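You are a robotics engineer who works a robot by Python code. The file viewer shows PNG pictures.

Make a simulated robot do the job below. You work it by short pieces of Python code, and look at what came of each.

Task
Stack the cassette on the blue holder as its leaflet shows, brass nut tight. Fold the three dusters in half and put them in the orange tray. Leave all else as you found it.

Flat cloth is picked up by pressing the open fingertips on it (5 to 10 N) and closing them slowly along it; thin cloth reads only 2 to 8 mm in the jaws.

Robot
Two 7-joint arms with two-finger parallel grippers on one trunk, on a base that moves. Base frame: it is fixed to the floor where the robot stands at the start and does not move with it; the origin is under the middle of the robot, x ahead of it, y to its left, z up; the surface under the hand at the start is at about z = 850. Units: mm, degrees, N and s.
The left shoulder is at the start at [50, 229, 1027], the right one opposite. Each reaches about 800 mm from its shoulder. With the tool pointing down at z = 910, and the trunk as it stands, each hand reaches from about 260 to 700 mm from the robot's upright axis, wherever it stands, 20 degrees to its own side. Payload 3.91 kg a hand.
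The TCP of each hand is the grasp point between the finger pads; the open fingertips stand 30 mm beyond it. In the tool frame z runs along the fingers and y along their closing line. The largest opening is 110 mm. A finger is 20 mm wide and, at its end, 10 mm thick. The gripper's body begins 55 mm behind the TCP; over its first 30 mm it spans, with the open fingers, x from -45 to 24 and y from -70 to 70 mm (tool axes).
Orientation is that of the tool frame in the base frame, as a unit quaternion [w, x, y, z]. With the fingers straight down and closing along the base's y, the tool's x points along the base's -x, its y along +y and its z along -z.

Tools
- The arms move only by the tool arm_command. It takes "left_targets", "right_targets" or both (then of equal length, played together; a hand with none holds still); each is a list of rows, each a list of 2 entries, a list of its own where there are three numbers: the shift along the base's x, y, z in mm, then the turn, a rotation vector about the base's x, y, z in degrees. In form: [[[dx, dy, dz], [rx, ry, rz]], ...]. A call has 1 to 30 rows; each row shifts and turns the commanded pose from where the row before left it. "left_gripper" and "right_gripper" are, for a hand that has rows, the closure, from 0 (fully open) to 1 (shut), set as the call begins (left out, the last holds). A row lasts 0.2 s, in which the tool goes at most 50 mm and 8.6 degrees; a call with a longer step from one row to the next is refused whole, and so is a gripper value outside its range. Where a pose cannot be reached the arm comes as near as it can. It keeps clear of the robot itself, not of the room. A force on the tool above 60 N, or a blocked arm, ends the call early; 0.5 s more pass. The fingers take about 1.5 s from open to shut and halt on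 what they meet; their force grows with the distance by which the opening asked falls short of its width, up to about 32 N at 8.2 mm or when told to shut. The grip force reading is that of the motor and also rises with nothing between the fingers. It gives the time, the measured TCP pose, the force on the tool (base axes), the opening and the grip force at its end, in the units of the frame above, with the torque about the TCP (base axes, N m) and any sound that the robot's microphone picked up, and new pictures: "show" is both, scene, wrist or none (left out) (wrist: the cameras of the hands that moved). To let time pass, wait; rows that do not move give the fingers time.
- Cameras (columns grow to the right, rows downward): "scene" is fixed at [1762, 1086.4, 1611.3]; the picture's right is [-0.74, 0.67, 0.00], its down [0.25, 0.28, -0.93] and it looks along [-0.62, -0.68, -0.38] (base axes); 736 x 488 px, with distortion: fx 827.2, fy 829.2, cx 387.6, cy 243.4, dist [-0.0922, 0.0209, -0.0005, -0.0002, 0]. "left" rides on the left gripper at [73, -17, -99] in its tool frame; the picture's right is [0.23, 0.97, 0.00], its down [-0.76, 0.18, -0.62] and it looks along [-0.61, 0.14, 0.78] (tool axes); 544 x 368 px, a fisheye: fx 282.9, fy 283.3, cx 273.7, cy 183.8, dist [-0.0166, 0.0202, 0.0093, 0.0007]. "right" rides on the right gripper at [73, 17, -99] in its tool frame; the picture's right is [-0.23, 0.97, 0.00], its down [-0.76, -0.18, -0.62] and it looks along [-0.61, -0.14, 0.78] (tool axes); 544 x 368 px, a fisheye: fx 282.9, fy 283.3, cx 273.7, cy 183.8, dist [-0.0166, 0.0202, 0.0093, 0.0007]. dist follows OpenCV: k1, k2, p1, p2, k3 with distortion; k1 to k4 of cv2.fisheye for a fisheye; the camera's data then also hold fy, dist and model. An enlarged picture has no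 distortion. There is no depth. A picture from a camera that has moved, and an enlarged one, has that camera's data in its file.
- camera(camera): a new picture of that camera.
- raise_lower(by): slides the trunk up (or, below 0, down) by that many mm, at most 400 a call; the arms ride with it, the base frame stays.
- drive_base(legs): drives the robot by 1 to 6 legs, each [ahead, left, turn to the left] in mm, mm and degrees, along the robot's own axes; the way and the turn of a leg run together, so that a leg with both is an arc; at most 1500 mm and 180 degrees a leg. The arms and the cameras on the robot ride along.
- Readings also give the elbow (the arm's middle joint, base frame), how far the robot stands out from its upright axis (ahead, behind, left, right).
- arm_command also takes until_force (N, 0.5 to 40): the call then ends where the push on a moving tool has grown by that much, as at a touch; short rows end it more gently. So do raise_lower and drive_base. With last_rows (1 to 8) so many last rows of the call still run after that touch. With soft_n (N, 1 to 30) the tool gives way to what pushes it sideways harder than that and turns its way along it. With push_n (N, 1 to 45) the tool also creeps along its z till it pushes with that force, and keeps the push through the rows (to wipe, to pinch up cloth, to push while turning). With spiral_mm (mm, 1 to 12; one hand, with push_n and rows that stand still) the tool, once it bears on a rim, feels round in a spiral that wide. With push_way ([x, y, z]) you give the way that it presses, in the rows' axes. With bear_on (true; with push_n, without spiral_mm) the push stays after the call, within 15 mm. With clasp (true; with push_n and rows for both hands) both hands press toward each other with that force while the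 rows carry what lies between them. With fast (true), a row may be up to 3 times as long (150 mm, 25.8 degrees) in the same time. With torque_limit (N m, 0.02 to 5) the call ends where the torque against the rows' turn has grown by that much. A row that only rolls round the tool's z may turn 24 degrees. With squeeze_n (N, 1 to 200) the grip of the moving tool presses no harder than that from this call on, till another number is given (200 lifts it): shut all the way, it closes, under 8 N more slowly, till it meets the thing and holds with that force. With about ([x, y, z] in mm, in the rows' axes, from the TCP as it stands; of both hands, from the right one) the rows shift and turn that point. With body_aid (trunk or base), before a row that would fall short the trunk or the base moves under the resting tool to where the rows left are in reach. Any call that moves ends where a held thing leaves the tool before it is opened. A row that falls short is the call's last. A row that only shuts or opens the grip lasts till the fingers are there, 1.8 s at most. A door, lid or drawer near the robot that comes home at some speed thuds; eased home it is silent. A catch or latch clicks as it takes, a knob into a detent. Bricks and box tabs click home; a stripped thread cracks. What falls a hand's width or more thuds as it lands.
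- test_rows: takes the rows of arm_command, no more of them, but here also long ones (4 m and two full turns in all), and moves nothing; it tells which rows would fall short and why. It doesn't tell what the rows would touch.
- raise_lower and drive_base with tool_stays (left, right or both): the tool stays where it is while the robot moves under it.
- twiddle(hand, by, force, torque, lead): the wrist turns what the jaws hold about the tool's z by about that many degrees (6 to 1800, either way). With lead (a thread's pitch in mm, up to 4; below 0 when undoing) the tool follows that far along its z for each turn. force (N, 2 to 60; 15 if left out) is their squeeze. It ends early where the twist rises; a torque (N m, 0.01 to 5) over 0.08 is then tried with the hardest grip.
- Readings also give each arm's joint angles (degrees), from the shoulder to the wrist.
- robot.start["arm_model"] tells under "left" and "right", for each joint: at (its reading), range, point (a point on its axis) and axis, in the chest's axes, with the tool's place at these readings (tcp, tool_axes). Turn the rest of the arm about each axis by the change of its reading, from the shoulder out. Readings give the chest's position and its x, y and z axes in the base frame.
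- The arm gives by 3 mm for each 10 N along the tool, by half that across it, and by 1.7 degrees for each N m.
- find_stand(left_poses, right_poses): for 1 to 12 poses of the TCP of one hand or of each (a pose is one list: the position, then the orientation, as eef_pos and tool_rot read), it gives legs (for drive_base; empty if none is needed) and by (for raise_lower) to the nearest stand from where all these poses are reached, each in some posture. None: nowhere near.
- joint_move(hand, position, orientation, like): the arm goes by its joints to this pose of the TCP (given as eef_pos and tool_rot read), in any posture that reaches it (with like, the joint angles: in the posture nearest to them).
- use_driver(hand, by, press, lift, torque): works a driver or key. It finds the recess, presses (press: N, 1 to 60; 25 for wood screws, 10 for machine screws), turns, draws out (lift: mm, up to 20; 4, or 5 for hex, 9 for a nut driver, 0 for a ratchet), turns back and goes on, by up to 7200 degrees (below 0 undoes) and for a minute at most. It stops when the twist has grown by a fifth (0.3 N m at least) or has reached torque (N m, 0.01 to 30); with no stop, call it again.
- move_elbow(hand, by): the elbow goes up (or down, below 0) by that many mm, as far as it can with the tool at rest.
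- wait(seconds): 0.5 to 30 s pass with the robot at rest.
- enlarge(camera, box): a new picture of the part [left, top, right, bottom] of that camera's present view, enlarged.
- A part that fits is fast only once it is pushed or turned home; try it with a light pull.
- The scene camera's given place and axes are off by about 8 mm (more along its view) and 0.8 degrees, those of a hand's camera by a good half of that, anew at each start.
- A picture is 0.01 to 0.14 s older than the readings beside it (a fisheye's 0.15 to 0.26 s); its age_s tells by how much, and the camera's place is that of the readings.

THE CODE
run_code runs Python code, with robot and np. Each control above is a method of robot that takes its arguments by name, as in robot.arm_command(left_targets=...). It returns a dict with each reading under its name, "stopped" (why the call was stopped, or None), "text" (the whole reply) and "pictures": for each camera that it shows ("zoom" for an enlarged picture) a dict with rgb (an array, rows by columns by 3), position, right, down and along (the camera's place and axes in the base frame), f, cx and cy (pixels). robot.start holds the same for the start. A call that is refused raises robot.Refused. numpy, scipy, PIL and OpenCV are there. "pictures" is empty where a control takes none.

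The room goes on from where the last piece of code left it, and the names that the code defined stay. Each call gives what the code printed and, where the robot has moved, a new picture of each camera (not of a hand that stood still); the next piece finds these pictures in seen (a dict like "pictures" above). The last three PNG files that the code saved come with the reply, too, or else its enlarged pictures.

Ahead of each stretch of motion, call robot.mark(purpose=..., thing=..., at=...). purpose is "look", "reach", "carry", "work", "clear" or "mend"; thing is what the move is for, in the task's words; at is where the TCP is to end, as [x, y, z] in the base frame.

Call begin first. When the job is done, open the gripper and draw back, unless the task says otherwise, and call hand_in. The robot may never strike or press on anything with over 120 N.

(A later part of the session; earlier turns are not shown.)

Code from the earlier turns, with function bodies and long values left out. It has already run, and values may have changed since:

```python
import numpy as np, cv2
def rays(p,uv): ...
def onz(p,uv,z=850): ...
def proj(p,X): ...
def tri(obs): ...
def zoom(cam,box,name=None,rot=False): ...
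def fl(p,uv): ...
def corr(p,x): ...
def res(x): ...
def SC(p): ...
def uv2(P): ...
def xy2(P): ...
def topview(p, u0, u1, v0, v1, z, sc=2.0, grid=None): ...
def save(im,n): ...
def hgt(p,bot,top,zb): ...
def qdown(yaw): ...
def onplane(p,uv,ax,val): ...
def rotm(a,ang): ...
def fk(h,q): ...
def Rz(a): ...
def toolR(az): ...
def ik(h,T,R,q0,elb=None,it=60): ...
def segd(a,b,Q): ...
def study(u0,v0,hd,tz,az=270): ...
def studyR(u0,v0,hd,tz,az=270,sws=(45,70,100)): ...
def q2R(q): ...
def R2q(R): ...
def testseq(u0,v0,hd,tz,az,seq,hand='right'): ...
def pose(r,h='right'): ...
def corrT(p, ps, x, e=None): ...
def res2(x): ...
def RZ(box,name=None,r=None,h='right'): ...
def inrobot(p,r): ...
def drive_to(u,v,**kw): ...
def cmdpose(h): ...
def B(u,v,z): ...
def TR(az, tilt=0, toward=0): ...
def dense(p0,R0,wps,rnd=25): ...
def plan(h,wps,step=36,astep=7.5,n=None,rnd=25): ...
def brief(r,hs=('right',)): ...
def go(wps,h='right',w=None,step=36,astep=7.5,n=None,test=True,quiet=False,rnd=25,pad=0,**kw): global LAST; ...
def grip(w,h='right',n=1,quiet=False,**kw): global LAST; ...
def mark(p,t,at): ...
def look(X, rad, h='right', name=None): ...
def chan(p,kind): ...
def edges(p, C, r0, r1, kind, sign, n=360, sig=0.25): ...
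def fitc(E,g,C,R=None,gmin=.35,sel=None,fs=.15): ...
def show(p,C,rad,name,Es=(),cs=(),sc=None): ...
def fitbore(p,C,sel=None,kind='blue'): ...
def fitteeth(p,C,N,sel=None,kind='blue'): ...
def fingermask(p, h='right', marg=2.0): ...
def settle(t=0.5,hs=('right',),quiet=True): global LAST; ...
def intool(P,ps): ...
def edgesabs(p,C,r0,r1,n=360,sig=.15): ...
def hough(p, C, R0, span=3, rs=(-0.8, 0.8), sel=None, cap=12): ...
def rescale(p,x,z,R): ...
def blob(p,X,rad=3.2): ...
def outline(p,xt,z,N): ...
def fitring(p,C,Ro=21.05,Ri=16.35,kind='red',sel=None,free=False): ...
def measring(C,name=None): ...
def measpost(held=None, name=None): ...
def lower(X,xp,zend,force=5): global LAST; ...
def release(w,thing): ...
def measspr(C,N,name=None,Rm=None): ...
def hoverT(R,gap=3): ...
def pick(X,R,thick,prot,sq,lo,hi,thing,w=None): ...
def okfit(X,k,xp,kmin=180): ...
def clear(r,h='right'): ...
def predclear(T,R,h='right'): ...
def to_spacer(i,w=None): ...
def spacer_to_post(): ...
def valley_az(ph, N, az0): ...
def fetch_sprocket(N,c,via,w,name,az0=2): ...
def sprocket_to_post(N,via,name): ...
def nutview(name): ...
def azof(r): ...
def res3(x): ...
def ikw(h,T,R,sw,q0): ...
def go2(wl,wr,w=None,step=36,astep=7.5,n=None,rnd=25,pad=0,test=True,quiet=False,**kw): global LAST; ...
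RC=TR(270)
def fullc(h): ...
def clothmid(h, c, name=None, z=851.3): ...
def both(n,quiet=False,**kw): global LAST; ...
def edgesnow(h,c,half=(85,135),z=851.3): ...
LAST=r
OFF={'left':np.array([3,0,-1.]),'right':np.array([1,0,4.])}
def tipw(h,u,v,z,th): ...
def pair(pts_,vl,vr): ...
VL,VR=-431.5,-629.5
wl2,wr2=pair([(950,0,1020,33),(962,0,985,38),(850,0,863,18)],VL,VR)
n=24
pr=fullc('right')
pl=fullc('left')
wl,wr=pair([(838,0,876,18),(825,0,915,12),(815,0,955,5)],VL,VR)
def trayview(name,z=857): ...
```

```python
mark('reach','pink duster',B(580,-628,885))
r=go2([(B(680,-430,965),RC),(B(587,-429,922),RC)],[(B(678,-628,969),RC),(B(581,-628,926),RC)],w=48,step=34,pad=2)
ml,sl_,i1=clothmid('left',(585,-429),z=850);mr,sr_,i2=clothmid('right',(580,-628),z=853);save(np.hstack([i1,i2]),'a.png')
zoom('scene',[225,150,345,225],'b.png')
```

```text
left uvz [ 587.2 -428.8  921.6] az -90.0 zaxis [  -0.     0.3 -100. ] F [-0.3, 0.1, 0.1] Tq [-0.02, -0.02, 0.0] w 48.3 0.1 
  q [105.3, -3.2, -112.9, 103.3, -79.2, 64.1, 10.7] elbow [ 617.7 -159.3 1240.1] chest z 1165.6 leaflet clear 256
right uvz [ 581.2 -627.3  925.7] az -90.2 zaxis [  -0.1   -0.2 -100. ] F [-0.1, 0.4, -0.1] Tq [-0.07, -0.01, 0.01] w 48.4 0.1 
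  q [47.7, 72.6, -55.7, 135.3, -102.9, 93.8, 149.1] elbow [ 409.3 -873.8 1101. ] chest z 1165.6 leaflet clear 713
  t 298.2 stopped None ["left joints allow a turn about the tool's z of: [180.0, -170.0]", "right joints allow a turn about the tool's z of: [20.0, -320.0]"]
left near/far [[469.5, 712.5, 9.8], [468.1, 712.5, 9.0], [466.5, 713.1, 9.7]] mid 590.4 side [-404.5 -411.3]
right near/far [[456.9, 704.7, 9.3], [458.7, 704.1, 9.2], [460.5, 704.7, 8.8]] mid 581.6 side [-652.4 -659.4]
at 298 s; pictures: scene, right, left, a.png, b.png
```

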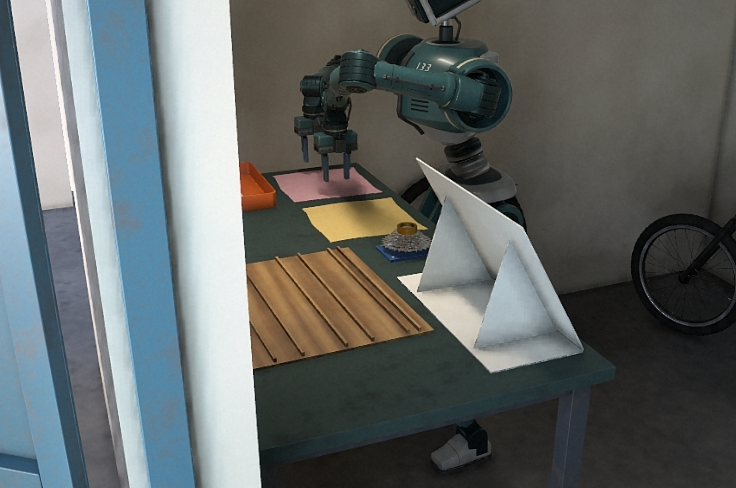

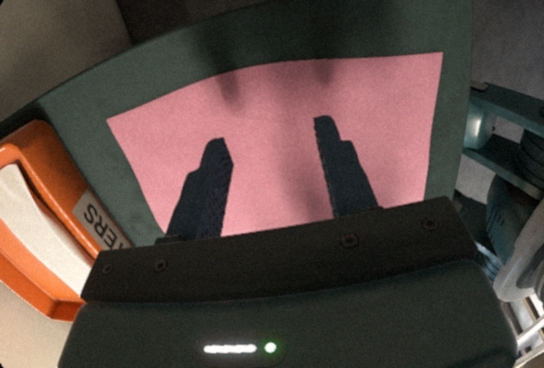

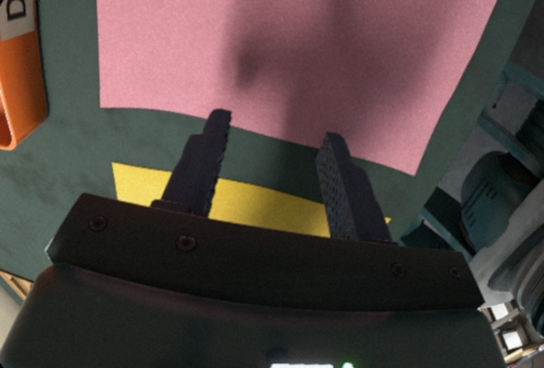

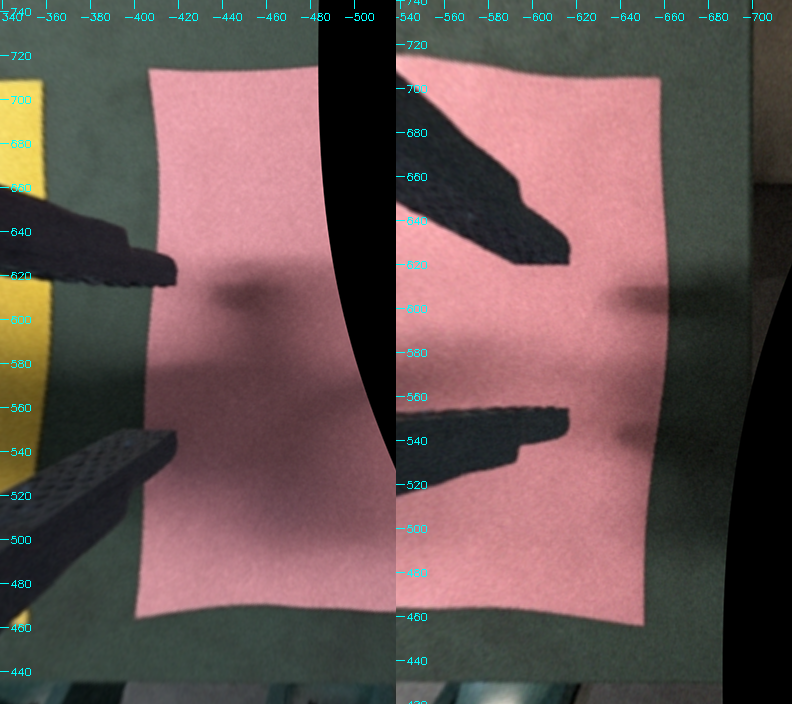

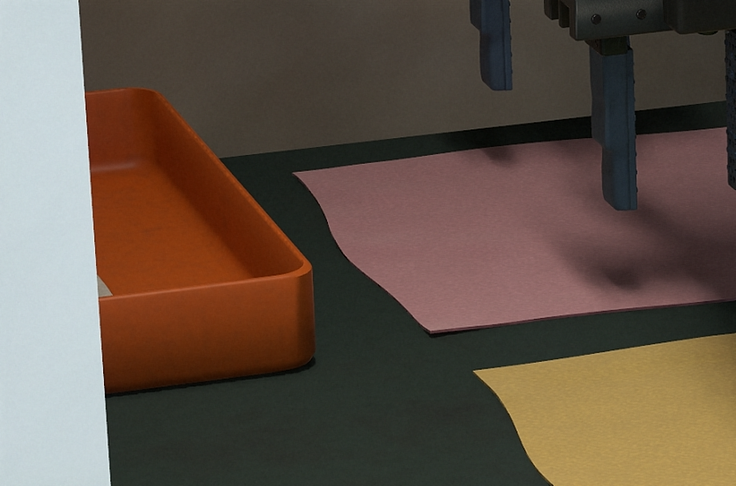

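```python
def pinch(L,Rr,name):
    mark('reach',name,B(*Rr,885))
    r=go2([(B(*L,886),RC)],[(B(*Rr,890),RC)],step=16,quiet=True)
    if r is None or r['stopped']: return False
    r=both(6,push_n=7,quiet=True);print('press',r['left_force'],r['right_force'],r['left_eef_pos'][2],r['right_eef_pos'][2])
    if min(r['left_force'][2],r['right_force'][2])<4.5:
        r=both(4,push_n=7,quiet=True);print('press',r['left_force'],r['right_force'])
    mark('work',name,B(*Rr,885))
    r=both(12,push_n=7,left_gripper=1.0,right_gripper=1.0,squeeze_n=7.5)
    edgesnow('left',tuple(uv2(pose(r,'left')[0])[:2]),z=849);edgesnow('right',tuple(uv2(pose(r)[0])[:2]),z=853)
    return True
pinch((590.2,-432.5),(581.5,-631),'pink duster')
zoom('scene',[262,145,392,225],'a.png')
```

```text
press [0.1, 1.3, 7.5] [-1.5, 0.2, 7.3] 879.7 883.8
left uvz [ 590.9 -433.4  879.7] az -89.6 zaxis [   0.3    0.1 -100. ] F [0.3, -0.4, 8.2] Tq [0.01, -0.11, 0.0] w 2.6 8.7 
  q [100.5, -5.6, -116.9, 99.8, -83.5, 61.0, 11.3] elbow [ 621.  -170.8 1213.2] chest z 1165.7 leaflet clear 258
right uvz [ 581.6 -629.8  883.8] az -90.2 zaxis [   0.2   -0.4 -100. ] F [0.2, 1.7, 5.4] Tq [-0.09, -0.07, 0.02] w 2.8 5.3 
  q [42.3, 72.0, -58.9, 132.8, -110.1, 88.3, 147.7] elbow [ 404.7 -872.2 1090.2] chest z 1165.7 leaflet clear 713
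  t 307.1 stopped None ["left joints allow a turn about the tool's z of: [180.0, -170.0]", "right joints allow a turn about the tool's z of: [20.0, -320.0]"]
left near half 106.4 far half 103.3
right near half 105.1 far half 107.6
at 307 s; pictures: scene, right, left, a.png
```

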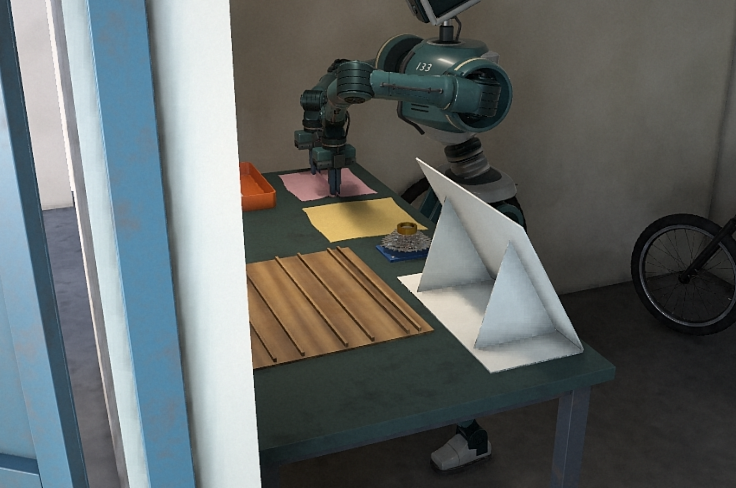

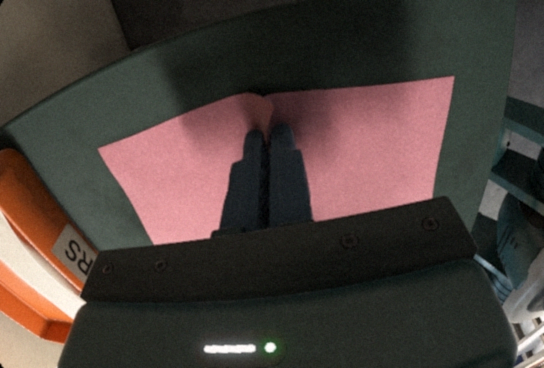

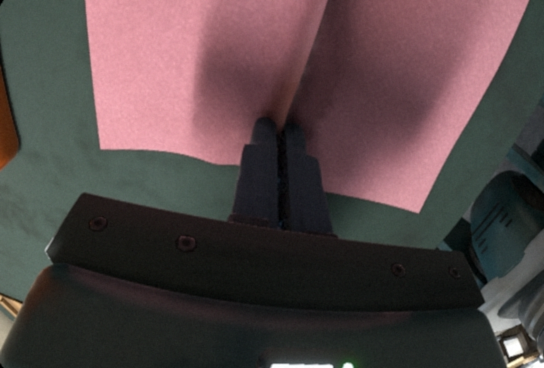

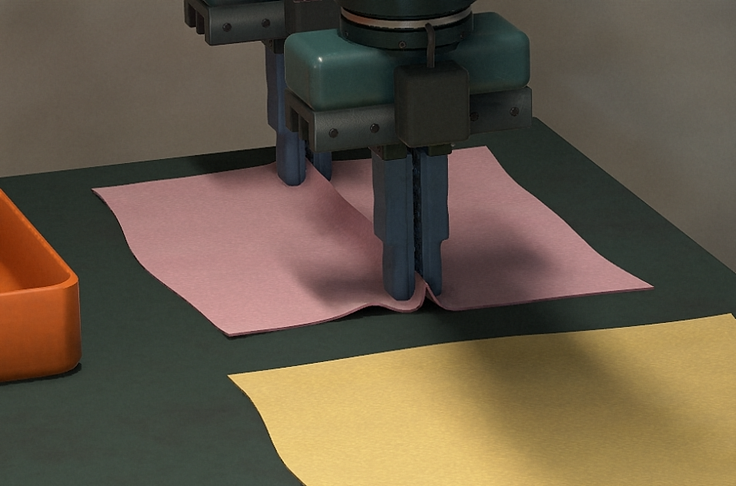

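```python
pl_,pr_=pose(LAST,'left')[0],pose(LAST,'right')[0]
VL,VR=-432.5,-628.5
wl,wr=pair([(640,0,1025,2),(950,0,1028,33),(962,0,992,38)],VL,VR)
mark('work','pink duster',B(945,-629,1015))
r=go2([(pl_+[0,0,115],RC)]+wl,[(pr_+[0,0,115],RC)]+wr,step=23,astep=5,n=27,pad=3,rnd=30,w=0,squeeze_n=20)
zoom('right',[130,0,420,240],'a.png');zoom('left',[130,0,420,220],'b.png')
```

```text
left uvz [ 945.7 -431.7 1010.5] az -90.3 zaxis [ 61.1  -0.  -79.1] F [-0.5, 0.5, 0.0] Tq [-0.05, 0.0, -0.04] w 2.4 19.8 
  q [97.5, -16.9, -115.4, 32.8, -94.0, 57.6, -33.3] elbow [ 608.8 -230.7 1194.8] chest z 1164.8 leaflet clear 294
right uvz [ 944.1 -629.4 1016.6] az -90.0 zaxis [ 61.3   0.1 -79. ] F [-0.3, 0.8, -0.4] Tq [-0.1, -0.06, -0.07] w 2.4 19.4 
  q [74.9, 39.5, -63.8, 74.7, -125.5, 69.8, 122.4] elbow [ 565.5 -764.6 1108. ] chest z 1164.8 leaflet clear 713
  t 313.2 stopped None ["left joints allow a turn about the tool's z of: [140.0, -200.0]", "right joints allow a turn about the tool's z of: [70.0, -300.0]"]
at 314 s; pictures: scene, right, left, a.png, b.png
```

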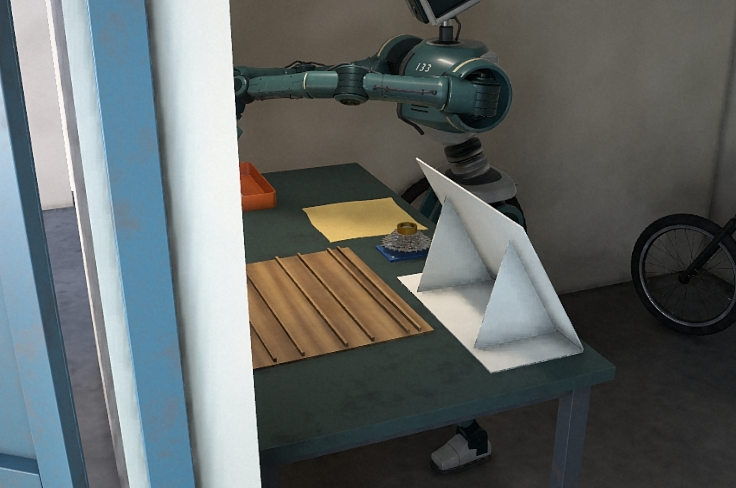

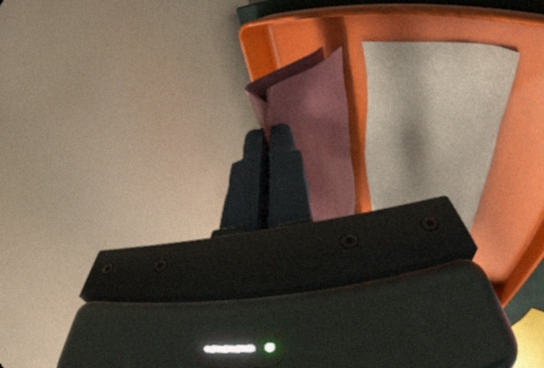

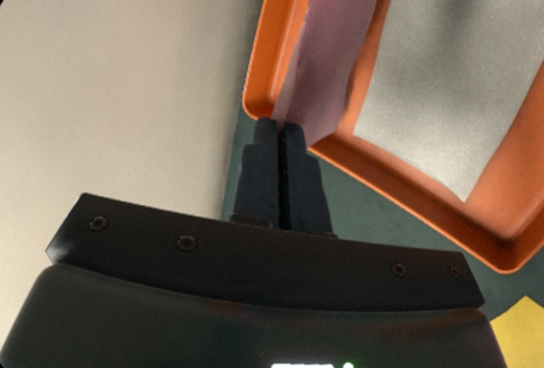

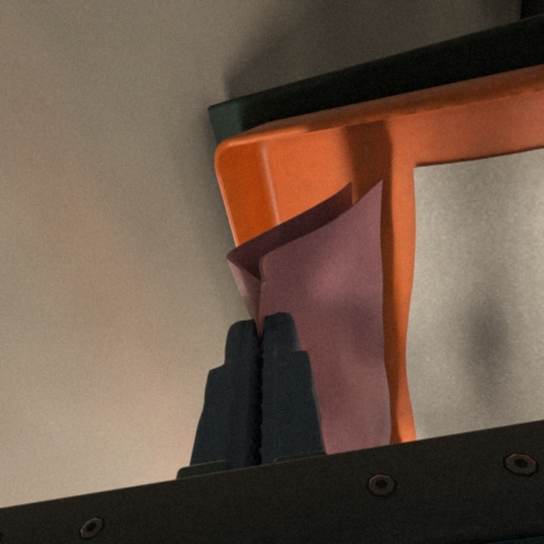

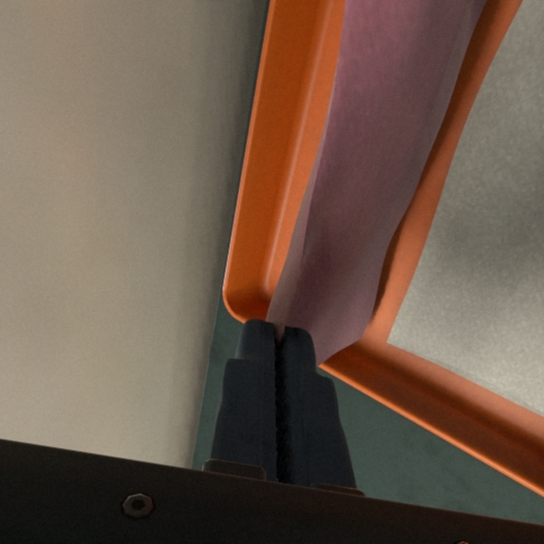

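```python
mark('carry','pink duster',B(830,-629,900))
wl,wr=pair([(930,0,968,33),(884,0,912,26),(839,0,870,18)],VL,VR)
r=go2(wl,wr,step=12,astep=3,pad=2,rnd=15)
zoom('right',[110,0,400,220],'a.png');zoom('left',[110,0,420,220],'b.png')
```

```text
left uvz [ 832.2 -432.1  893.4] az -90.2 zaxis [ 30.3   0.2 -95.3] F [-0.3, 0.5, 0.2] Tq [-0.08, -0.05, -0.01] w 2.3 19.5 
  q [92.5, -9.5, -115.7, 55.7, -89.9, 62.7, -22.1] elbow [ 621.2 -192.1 1170.6] chest z 1165.9 leaflet clear 267
right uvz [ 829.6 -629.3  899.6] az -89.9 zaxis [ 30.4   0.  -95.3] F [-0.4, 0.7, -0.5] Tq [-0.1, -0.1, -0.04] w 2.4 19.7 
  q [64.2, 47.9, -68.1, 89.4, -118.1, 78.1, 129.1] elbow [ 523.8 -799.  1076.1] chest z 1165.9 leaflet clear 713
  t 317.3 stopped None ["left joints allow a turn about the tool's z of: [150.0, -190.0]", "right joints allow a turn about the tool's z of: [70.0, -300.0]"]
at 317 s; pictures: scene, right, left, a.png, b.png
```

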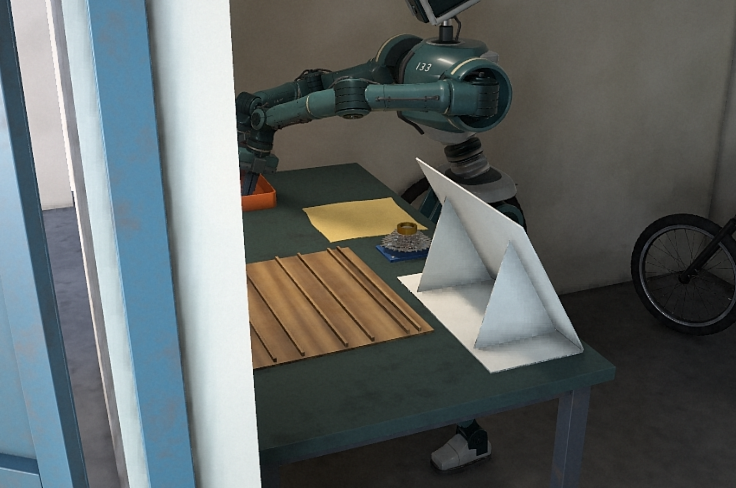

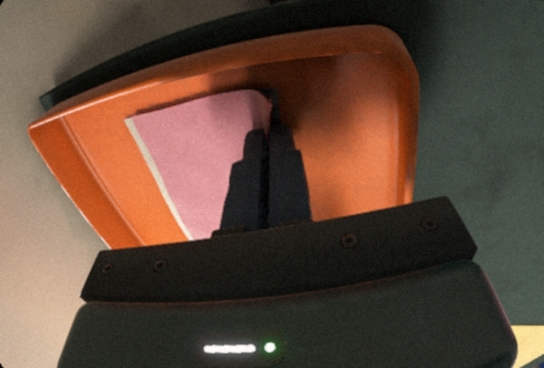

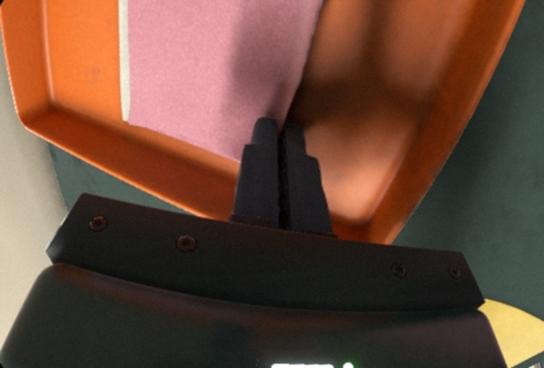

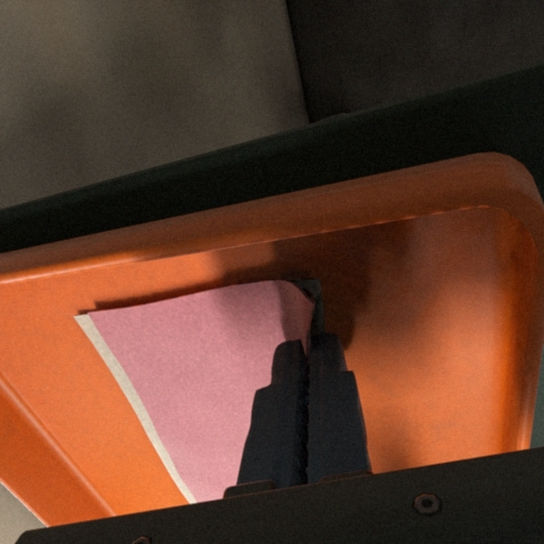

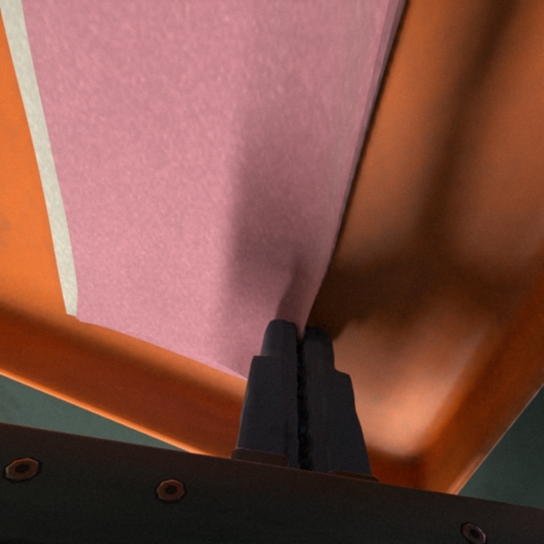

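```python
mark('clear','pink duster',B(805,-630,985))
r=both(1,left_gripper=1-24/110,right_gripper=1-24/110,quiet=True)
wl,wr=pair([(829,0,882,18),(818,0,918,12),(805,0,955,5)],VL,VR)
r=go2(wl,wr,step=20,astep=4,pad=2,rnd=12,quiet=True)
trayview('a.png',862);zoom('right',[60,0,330,200],'b.png')
mark('reach','yellow duster',B(580,-330,885))
r=go2([(B(630,-180,965),RC),(B(589,-131,922),RC)],[(B(625,-379,969),RC),(B(581,-330,926),RC)],w=48,step=34,pad=2)
ml,sl_,i1=clothmid('left',(587,-131),z=850);mr,sr_,i2=clothmid('right',(580,-330),z=853);save(np.hstack([i1,i2]),'c.png')
```

```text
left uvz [ 588.3 -130.9  922.2] az -90.0 zaxis [   0.1   -0.6 -100. ] F [-0.3, 0.3, 0.1] Tq [-0.05, -0.06, 0.02] w 48.3 0.1 
  q [110.3, 58.9, -125.1, 134.0, -94.7, 70.0, -17.5] elbow [ 484.   132.4 1214.9] chest z 1165.4 leaflet clear 91
right uvz [ 582.1 -330.4  925.2] az -90.0 zaxis [  -0.1   -0.2 -100. ] F [-0.4, 0.4, -0.3] Tq [-0.07, -0.06, -0.01] w 48.4 0.0 
  q [133.8, -13.0, -136.2, 113.6, -46.3, 32.3, 172.1] elbow [ 545.4 -498.5 1362.1] chest z 1165.4 leaflet clear 425
  t 324.8 stopped None ["left joints allow a turn about the tool's z of: [150.0, -190.0]", "right joints allow a turn about the tool's z of: [10.0, -360.0]"]
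left near/far [[467.1, 709.3, 8.5], [465.9, 709.3, 9.1], [464.1, 709.3, 9.1]] mid 587.5 side [-102.5 -109.8]
right near/far [[453.7, 700.9, 9.0], [455.5, 701.3, 9.0], [457.5, 701.5, 9.9]] mid 578.4 side [-351.4 -358.1]
at 325 s; pictures: scene, right, left, a.png, b.png, c.png
```

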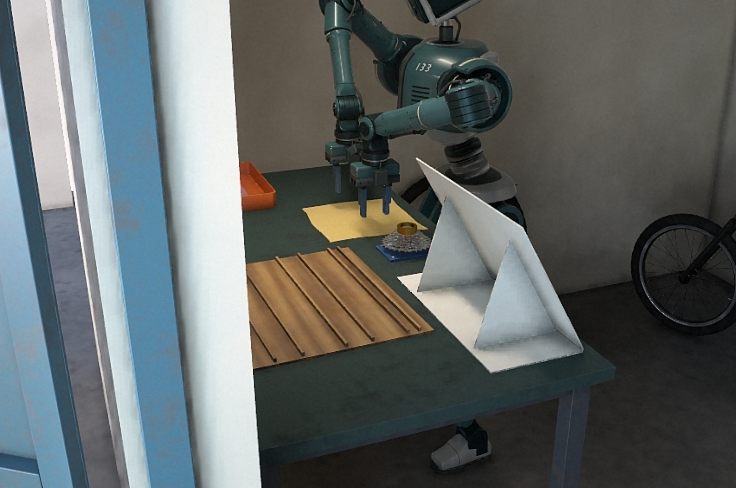

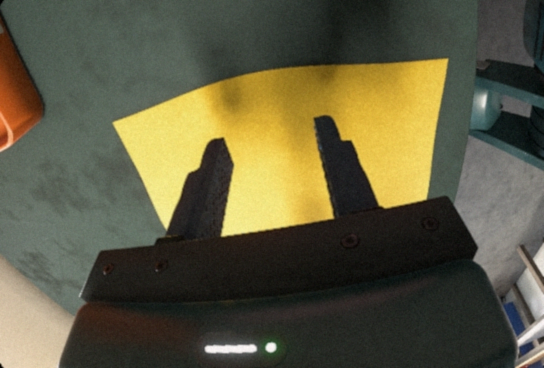

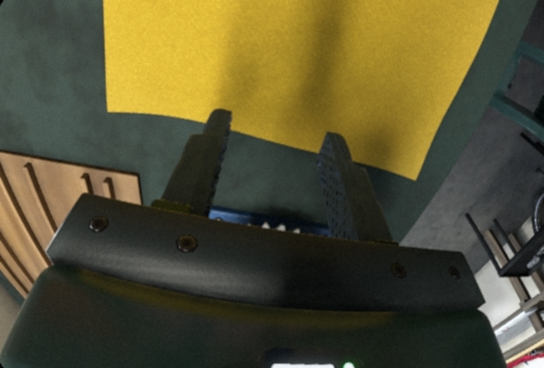

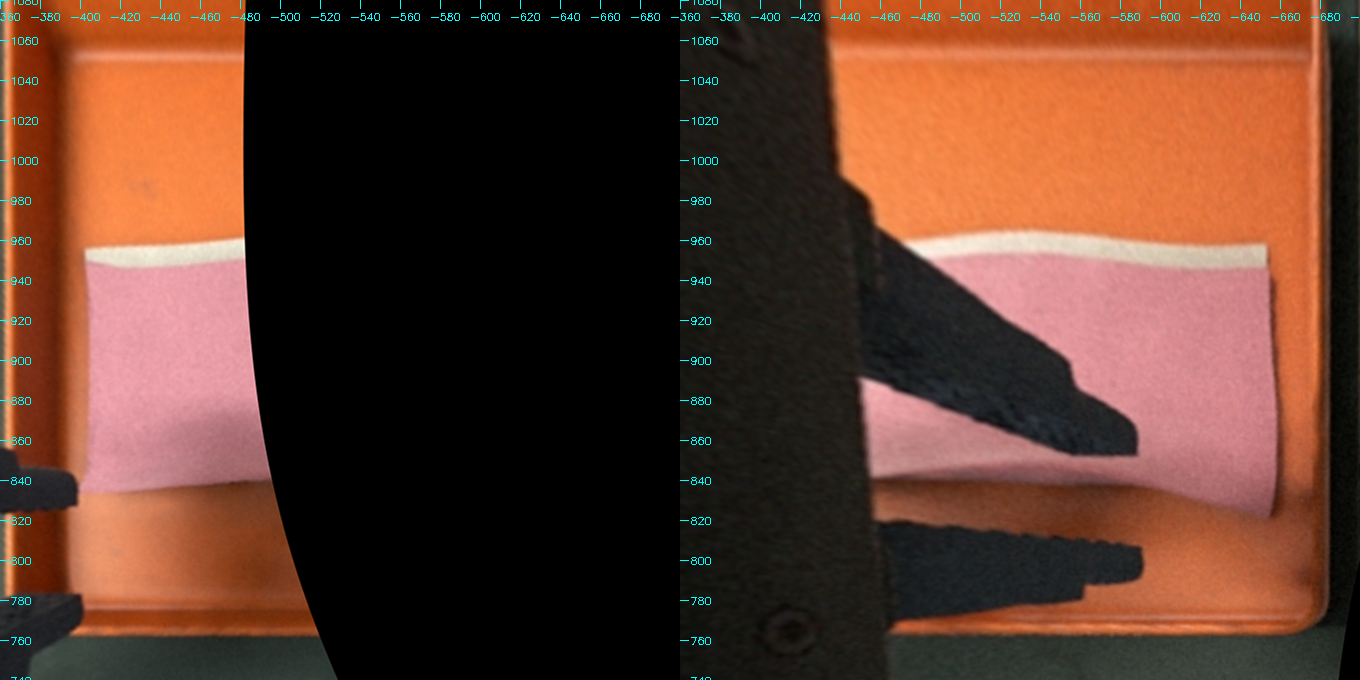

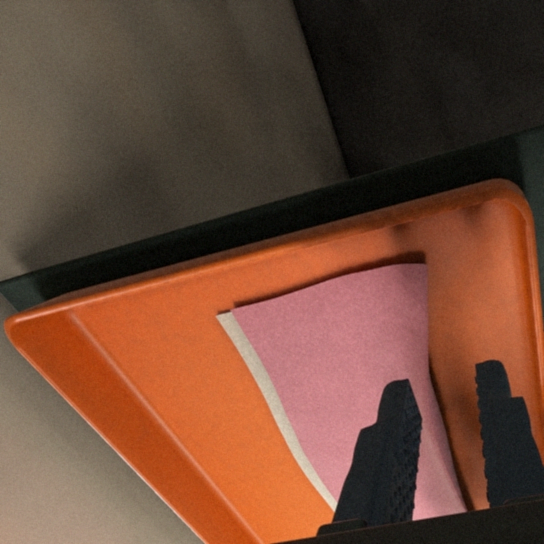

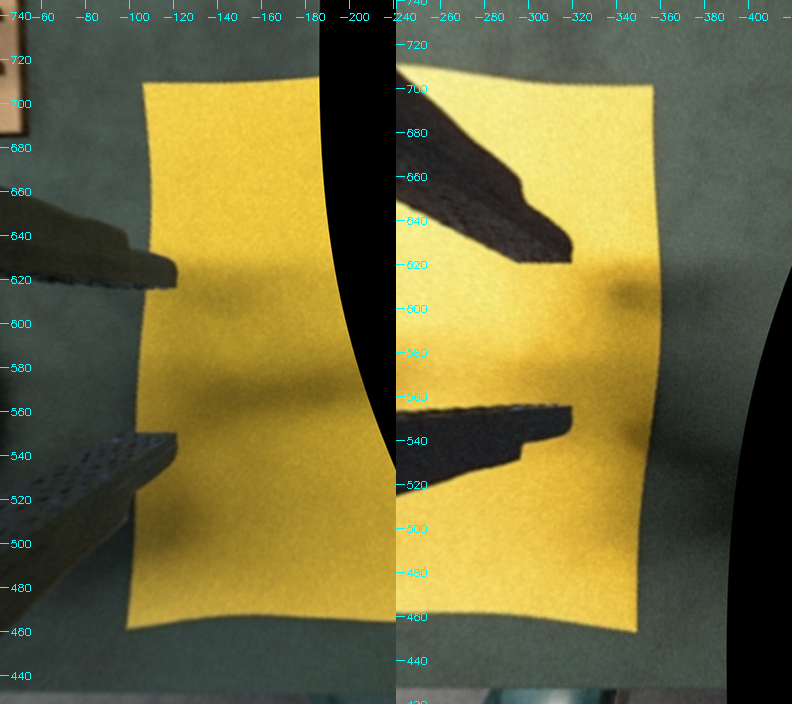

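```python
pinch((587.5,-131.5),(578.5,-330),'yellow duster')
zoom('scene',[290,175,440,262],'a.png')
```

```text
press [0.1, 1.2, 8.2] [0.0, 1.2, 8.8] 879.3 882.6
left uvz [ 586.5 -131.9  879. ] az -90.1 zaxis [   0.6   -0.2 -100. ] F [-1.3, 0.0, 8.4] Tq [-0.01, -0.05, 0.03] w 2.8 8.5 
  q [100.4, 57.9, -124.0, 132.0, -103.6, 67.5, -15.2] elbow [ 494.5  129.6 1186.8] chest z 1165.2 leaflet clear 69
right uvz [ 579.  -329.8  882.7] az -90.0 zaxis [  -0.4   -0.2 -100. ] F [-0.7, 0.1, 5.4] Tq [-0.1, -0.06, -0.01] w 2.6 7.1 
  q [130.1, -19.7, -141.5, 111.8, -45.9, 25.0, 172.7] elbow [ 549.1 -465.2 1339.1] chest z 1165.2 leaflet clear 423
  t 333.5 stopped None ["left joints allow a turn about the tool's z of: [160.0, -190.0]", "right joints allow a turn about the tool's z of: [0.0, -360.0]"]
left near half 105.9 far half 103.1
right near half 102.1 far half 105.9
at 334 s; pictures: scene, right, left, a.png
```

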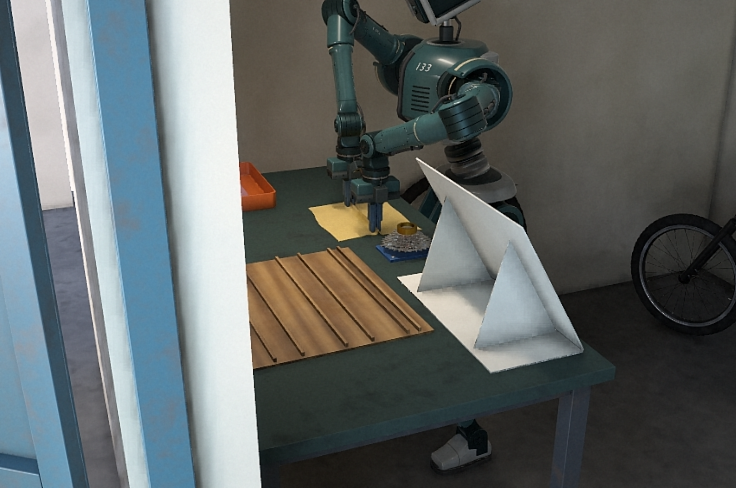

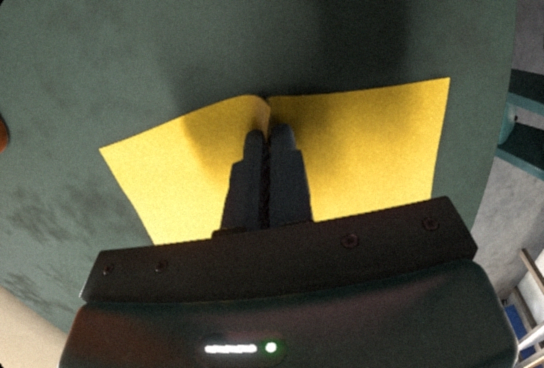

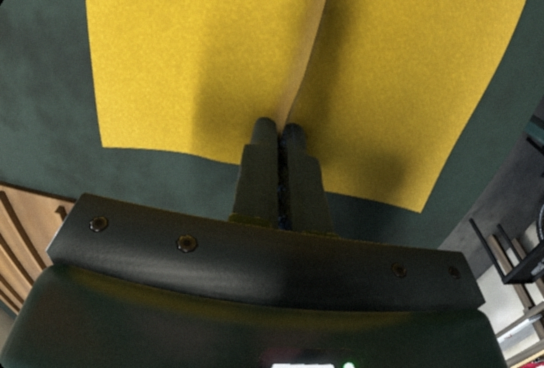

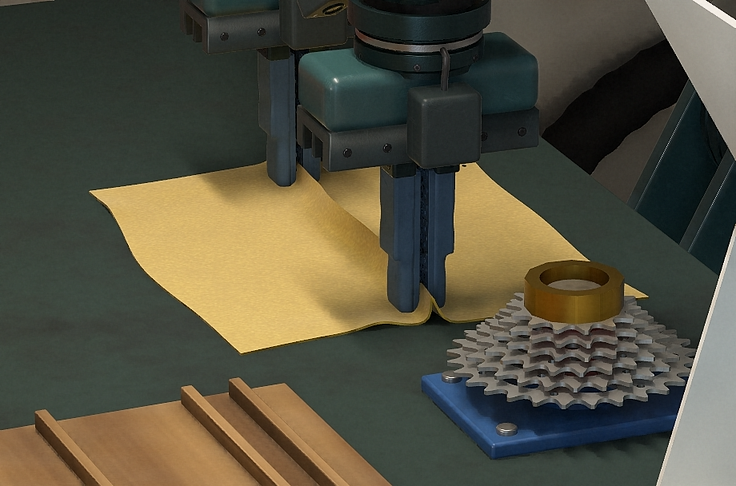

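```python
pl_,pr_=pose(LAST,'left')[0],pose(LAST,'right')[0]
VL,VR=-432,-629.5
wl,wr=pair([(615,285,1028,0),(800,0,1030,10)],VL,VR)
wl2,wr2=pair([(615,285,1028,0),(800,0,1030,10),(935,0,1028,31),(947,0,998,35)],VL,VR)
n=28;print(robot.test_rows(left_targets=plan('left',[(pl_+[0,0,112],RC)]+wl2,n=n)[0],right_targets=plan('right',[(pr_+[0,0,112],RC)]+wr2,n=n)[0])['text'])
mark('work','yellow duster',B(795,-629,1060))
r=go2([(pl_+[0,0,112],RC)]+wl,[(pr_+[0,0,112],RC)]+wr,step=22,astep=5,pad=2,rnd=30,w=0,squeeze_n=20)
zoom('scene',[225,95,345,225],'a.png')
```

```text
every row is in reach
left uvz [ 798.8 -431.1 1055.5] az -89.7 zaxis [ 17.3   0.1 -98.5] F [-0.5, 0.2, 0.1] Tq [-0.09, -0.03, 0.0] w 2.4 19.6 
  q [108.2, -5.9, -104.2, 59.8, -75.1, 81.5, -26.5] elbow [ 610.5 -174.5 1255.8] chest z 1165.0 leaflet clear 271
right uvz [ 796.2 -630.2 1061. ] az -90.2 zaxis [ 17.5   0.3 -98.5] F [-0.3, 1.2, -0.7] Tq [-0.09, -0.06, -0.02] w 2.4 19.1 
  q [123.3, 47.0, -122.8, 91.9, -74.3, 74.6, 128.7] elbow [ 513.7 -797.4 1278.9] chest z 1165.0 leaflet clear 713
  t 339.3 stopped None ["left joints allow a turn about the tool's z of: [140.0, -210.0]", "right joints allow a turn about the tool's z of: [50.0, -300.0]"]
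at 339 s; pictures: scene, right, left, a.png
```

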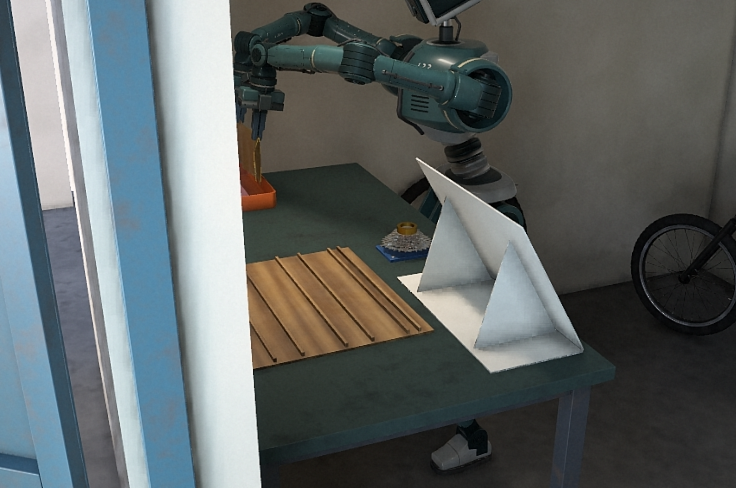

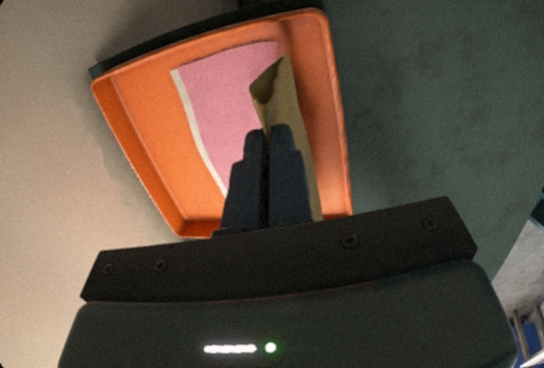

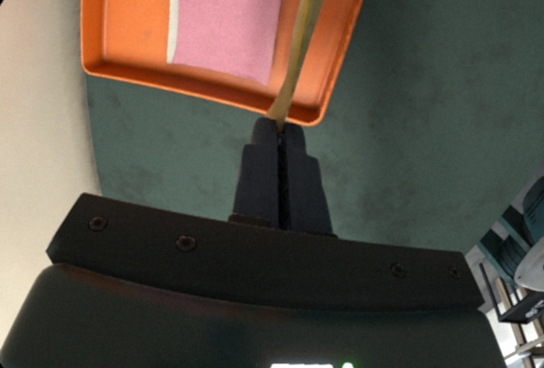

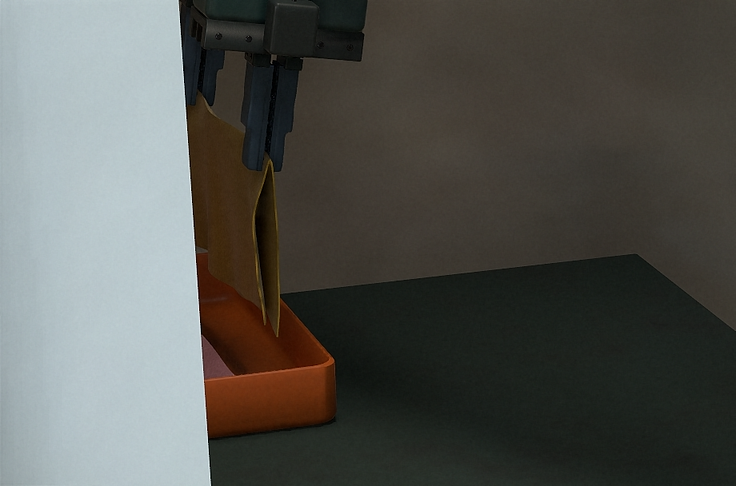

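```python
mark('carry','yellow duster',B(818,-629,905))
wl,wr=pair([(930,0,1022,30),(945,0,998,35)],VL,VR)
r=go2(wl,wr,step=20,astep=4.5,pad=2,rnd=15,quiet=True)
if r is not None and not r['stopped'] and min(r['left_width'],r['right_width'])>1.5:
    wl,wr=pair([(915,0,972,31),(869,0,916,24),(824,0,873,16)],VL,VR)
    r=go2(wl,wr,step=12,astep=3,pad=2,rnd=15)
zoom('right',[110,0,400,220],'a.png');zoom('left',[110,0,420,220],'b.png');zoom('scene',[228,150,298,215],'c.png')
```

```text
left uvz [ 819.9 -431.4  898.7] az -89.9 zaxis [ 27.7  -0.1 -96.1] F [-0.7, -0.2, 1.0] Tq [-0.06, -0.07, 0.0] w 2.4 19.3 
  q [94.5, -8.6, -116.5, 59.1, -87.3, 62.9, -20.5] elbow [ 621.7 -187.8 1179.9] chest z 1165.2 leaflet clear 264
right uvz [ 816.7 -630.8  902.5] az -89.8 zaxis [ 27.9   0.6 -96. ] F [-0.1, 1.3, -0.3] Tq [-0.08, -0.09, -0.03] w 2.4 19.5 
  q [101.6, 47.4, -121.6, 91.8, -94.8, 55.0, 136.9] elbow [ 541.5 -798.1 1200.1] chest z 1165.2 leaflet clear 713
  t 345.5 stopped None ["left joints allow a turn about the tool's z of: [150.0, -190.0]", "right joints allow a turn about the tool's z of: [30.0, -310.0]"]
at 346 s; pictures: scene, right, left, a.png, b.png, c.png
```

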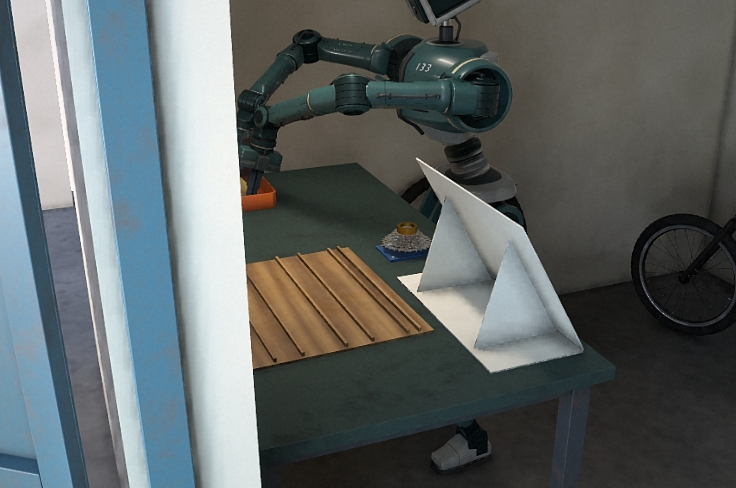

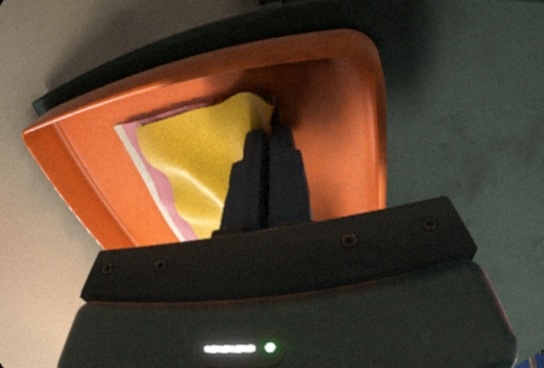

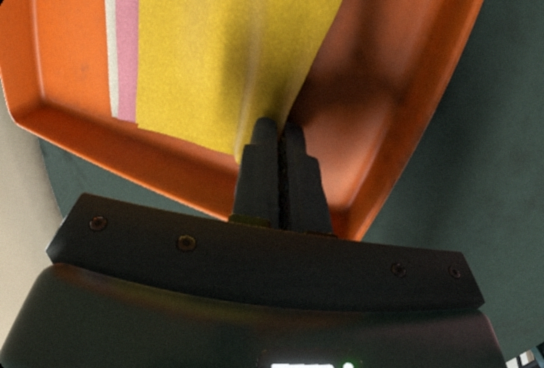

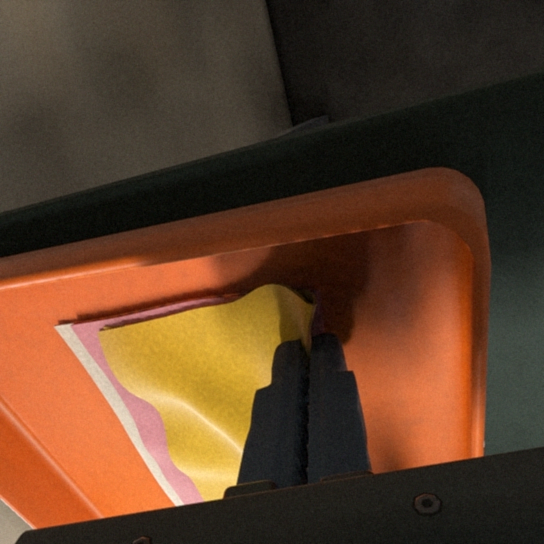

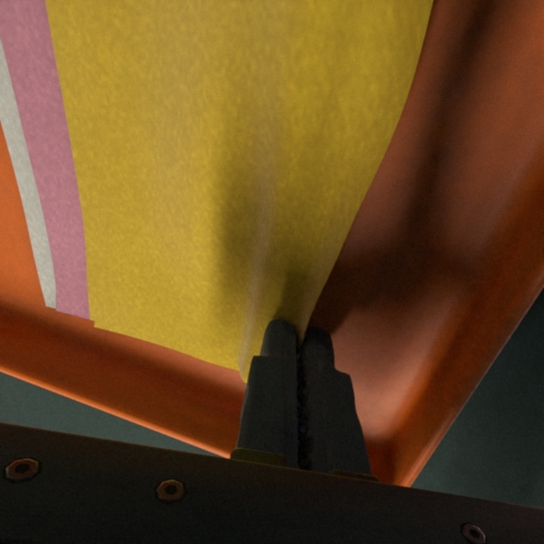

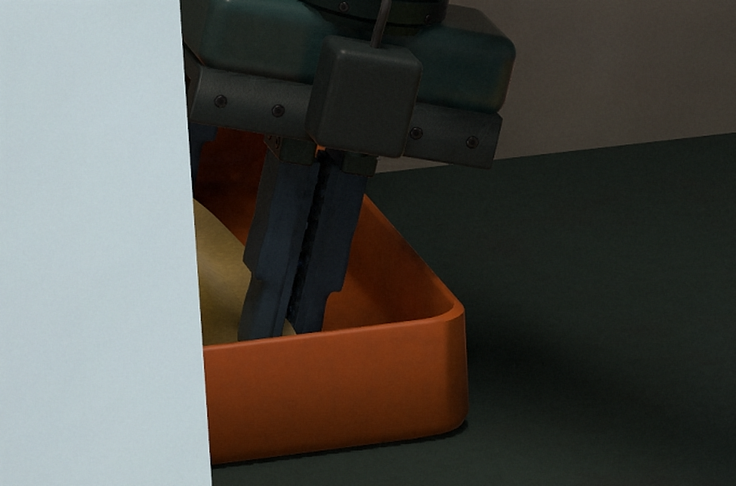

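```python
settle()
zoom('right',[105,95,265,250],'a.png');zoom('left',[100,0,350,120],'b.png');trayview('c.png',864)
```

```text
at 346 s; pictures: scene, a.png, b.png, c.png
```

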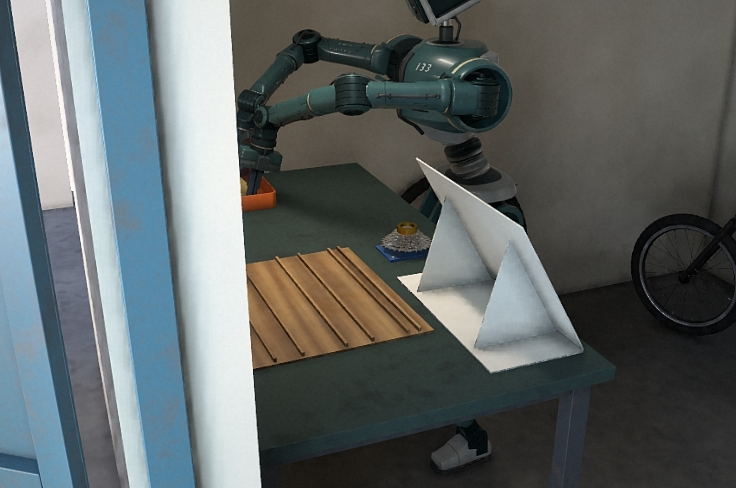

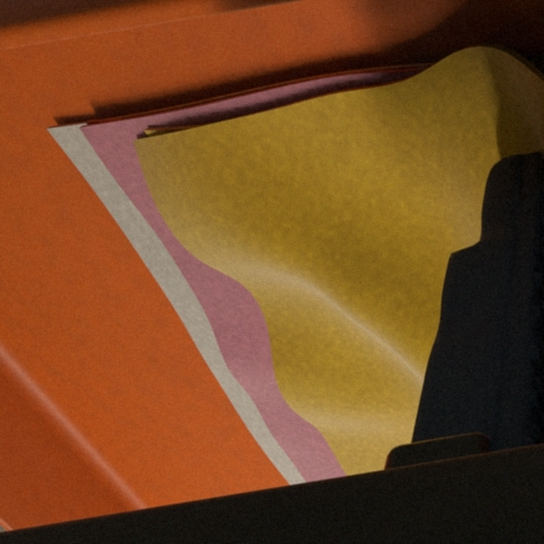

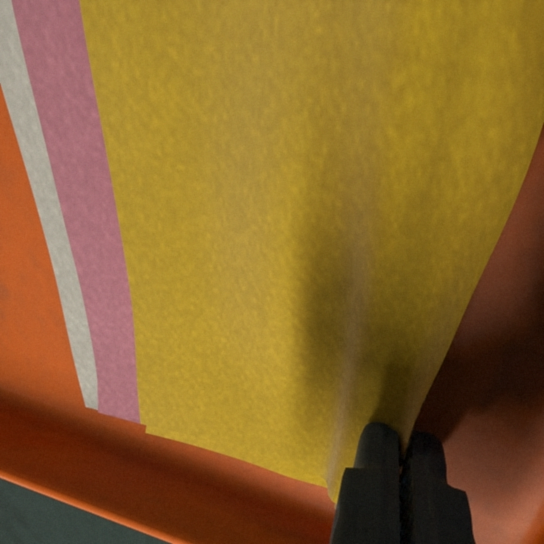

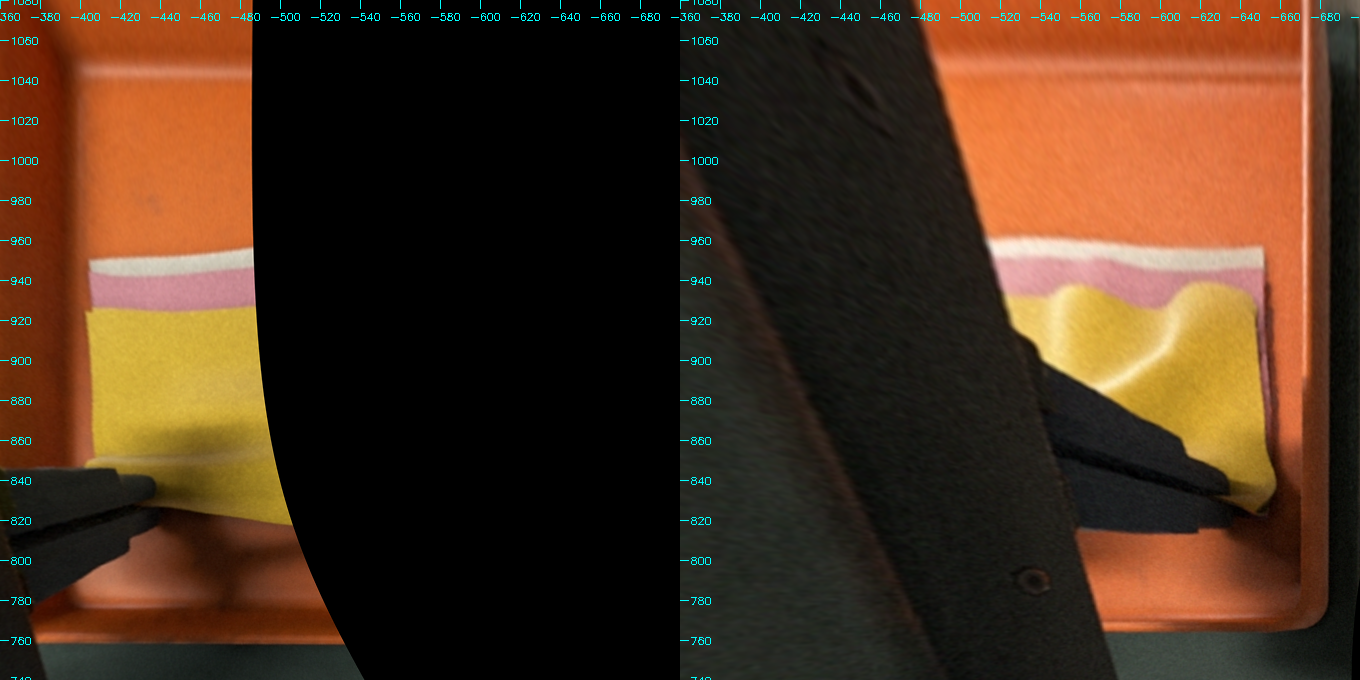

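```python
mark('mend','yellow duster',B(915,-629,1030))
wl,wr=pair([(865,0,925,22),(915,0,985,28),(928,0,1002,30)],VL,VR)
r=go2(wl,wr,step=16,astep=4,pad=4,rnd=15)
zoom('right',[200,10,460,240],'a.png');zoom('left',[230,0,480,200],'b.png');trayview('c.png',862)
```

```text
left uvz [ 917.5 -430.8 1024.4] az -90.0 zaxis [ 49.4  -0.1 -86.9] F [-0.4, 0.4, -0.3] Tq [-0.07, -0.02, -0.02] w 2.4 20.2 
  q [100.7, -14.8, -112.1, 36.8, -87.6, 65.2, -35.6] elbow [ 609.4 -221.  1212.1] chest z 1164.7 leaflet clear 290
right uvz [ 914.5 -630.6 1029.3] az -89.7 zaxis [ 50.1   0.4 -86.5] F [-0.5, 0.5, -0.5] Tq [-0.06, -0.1, -0.03] w 2.4 19.4 
  q [108.5, 41.1, -115.1, 77.1, -92.0, 56.2, 128.6] elbow [ 556.7 -772.2 1234. ] chest z 1164.7 leaflet clear 713
  t 349.3 stopped None ["left joints allow a turn about the tool's z of: [130.0, -200.0]", "right joints allow a turn about the tool's z of: [40.0, -300.0]"]
at 350 s; pictures: scene, right, left, a.png, b.png, c.png
```

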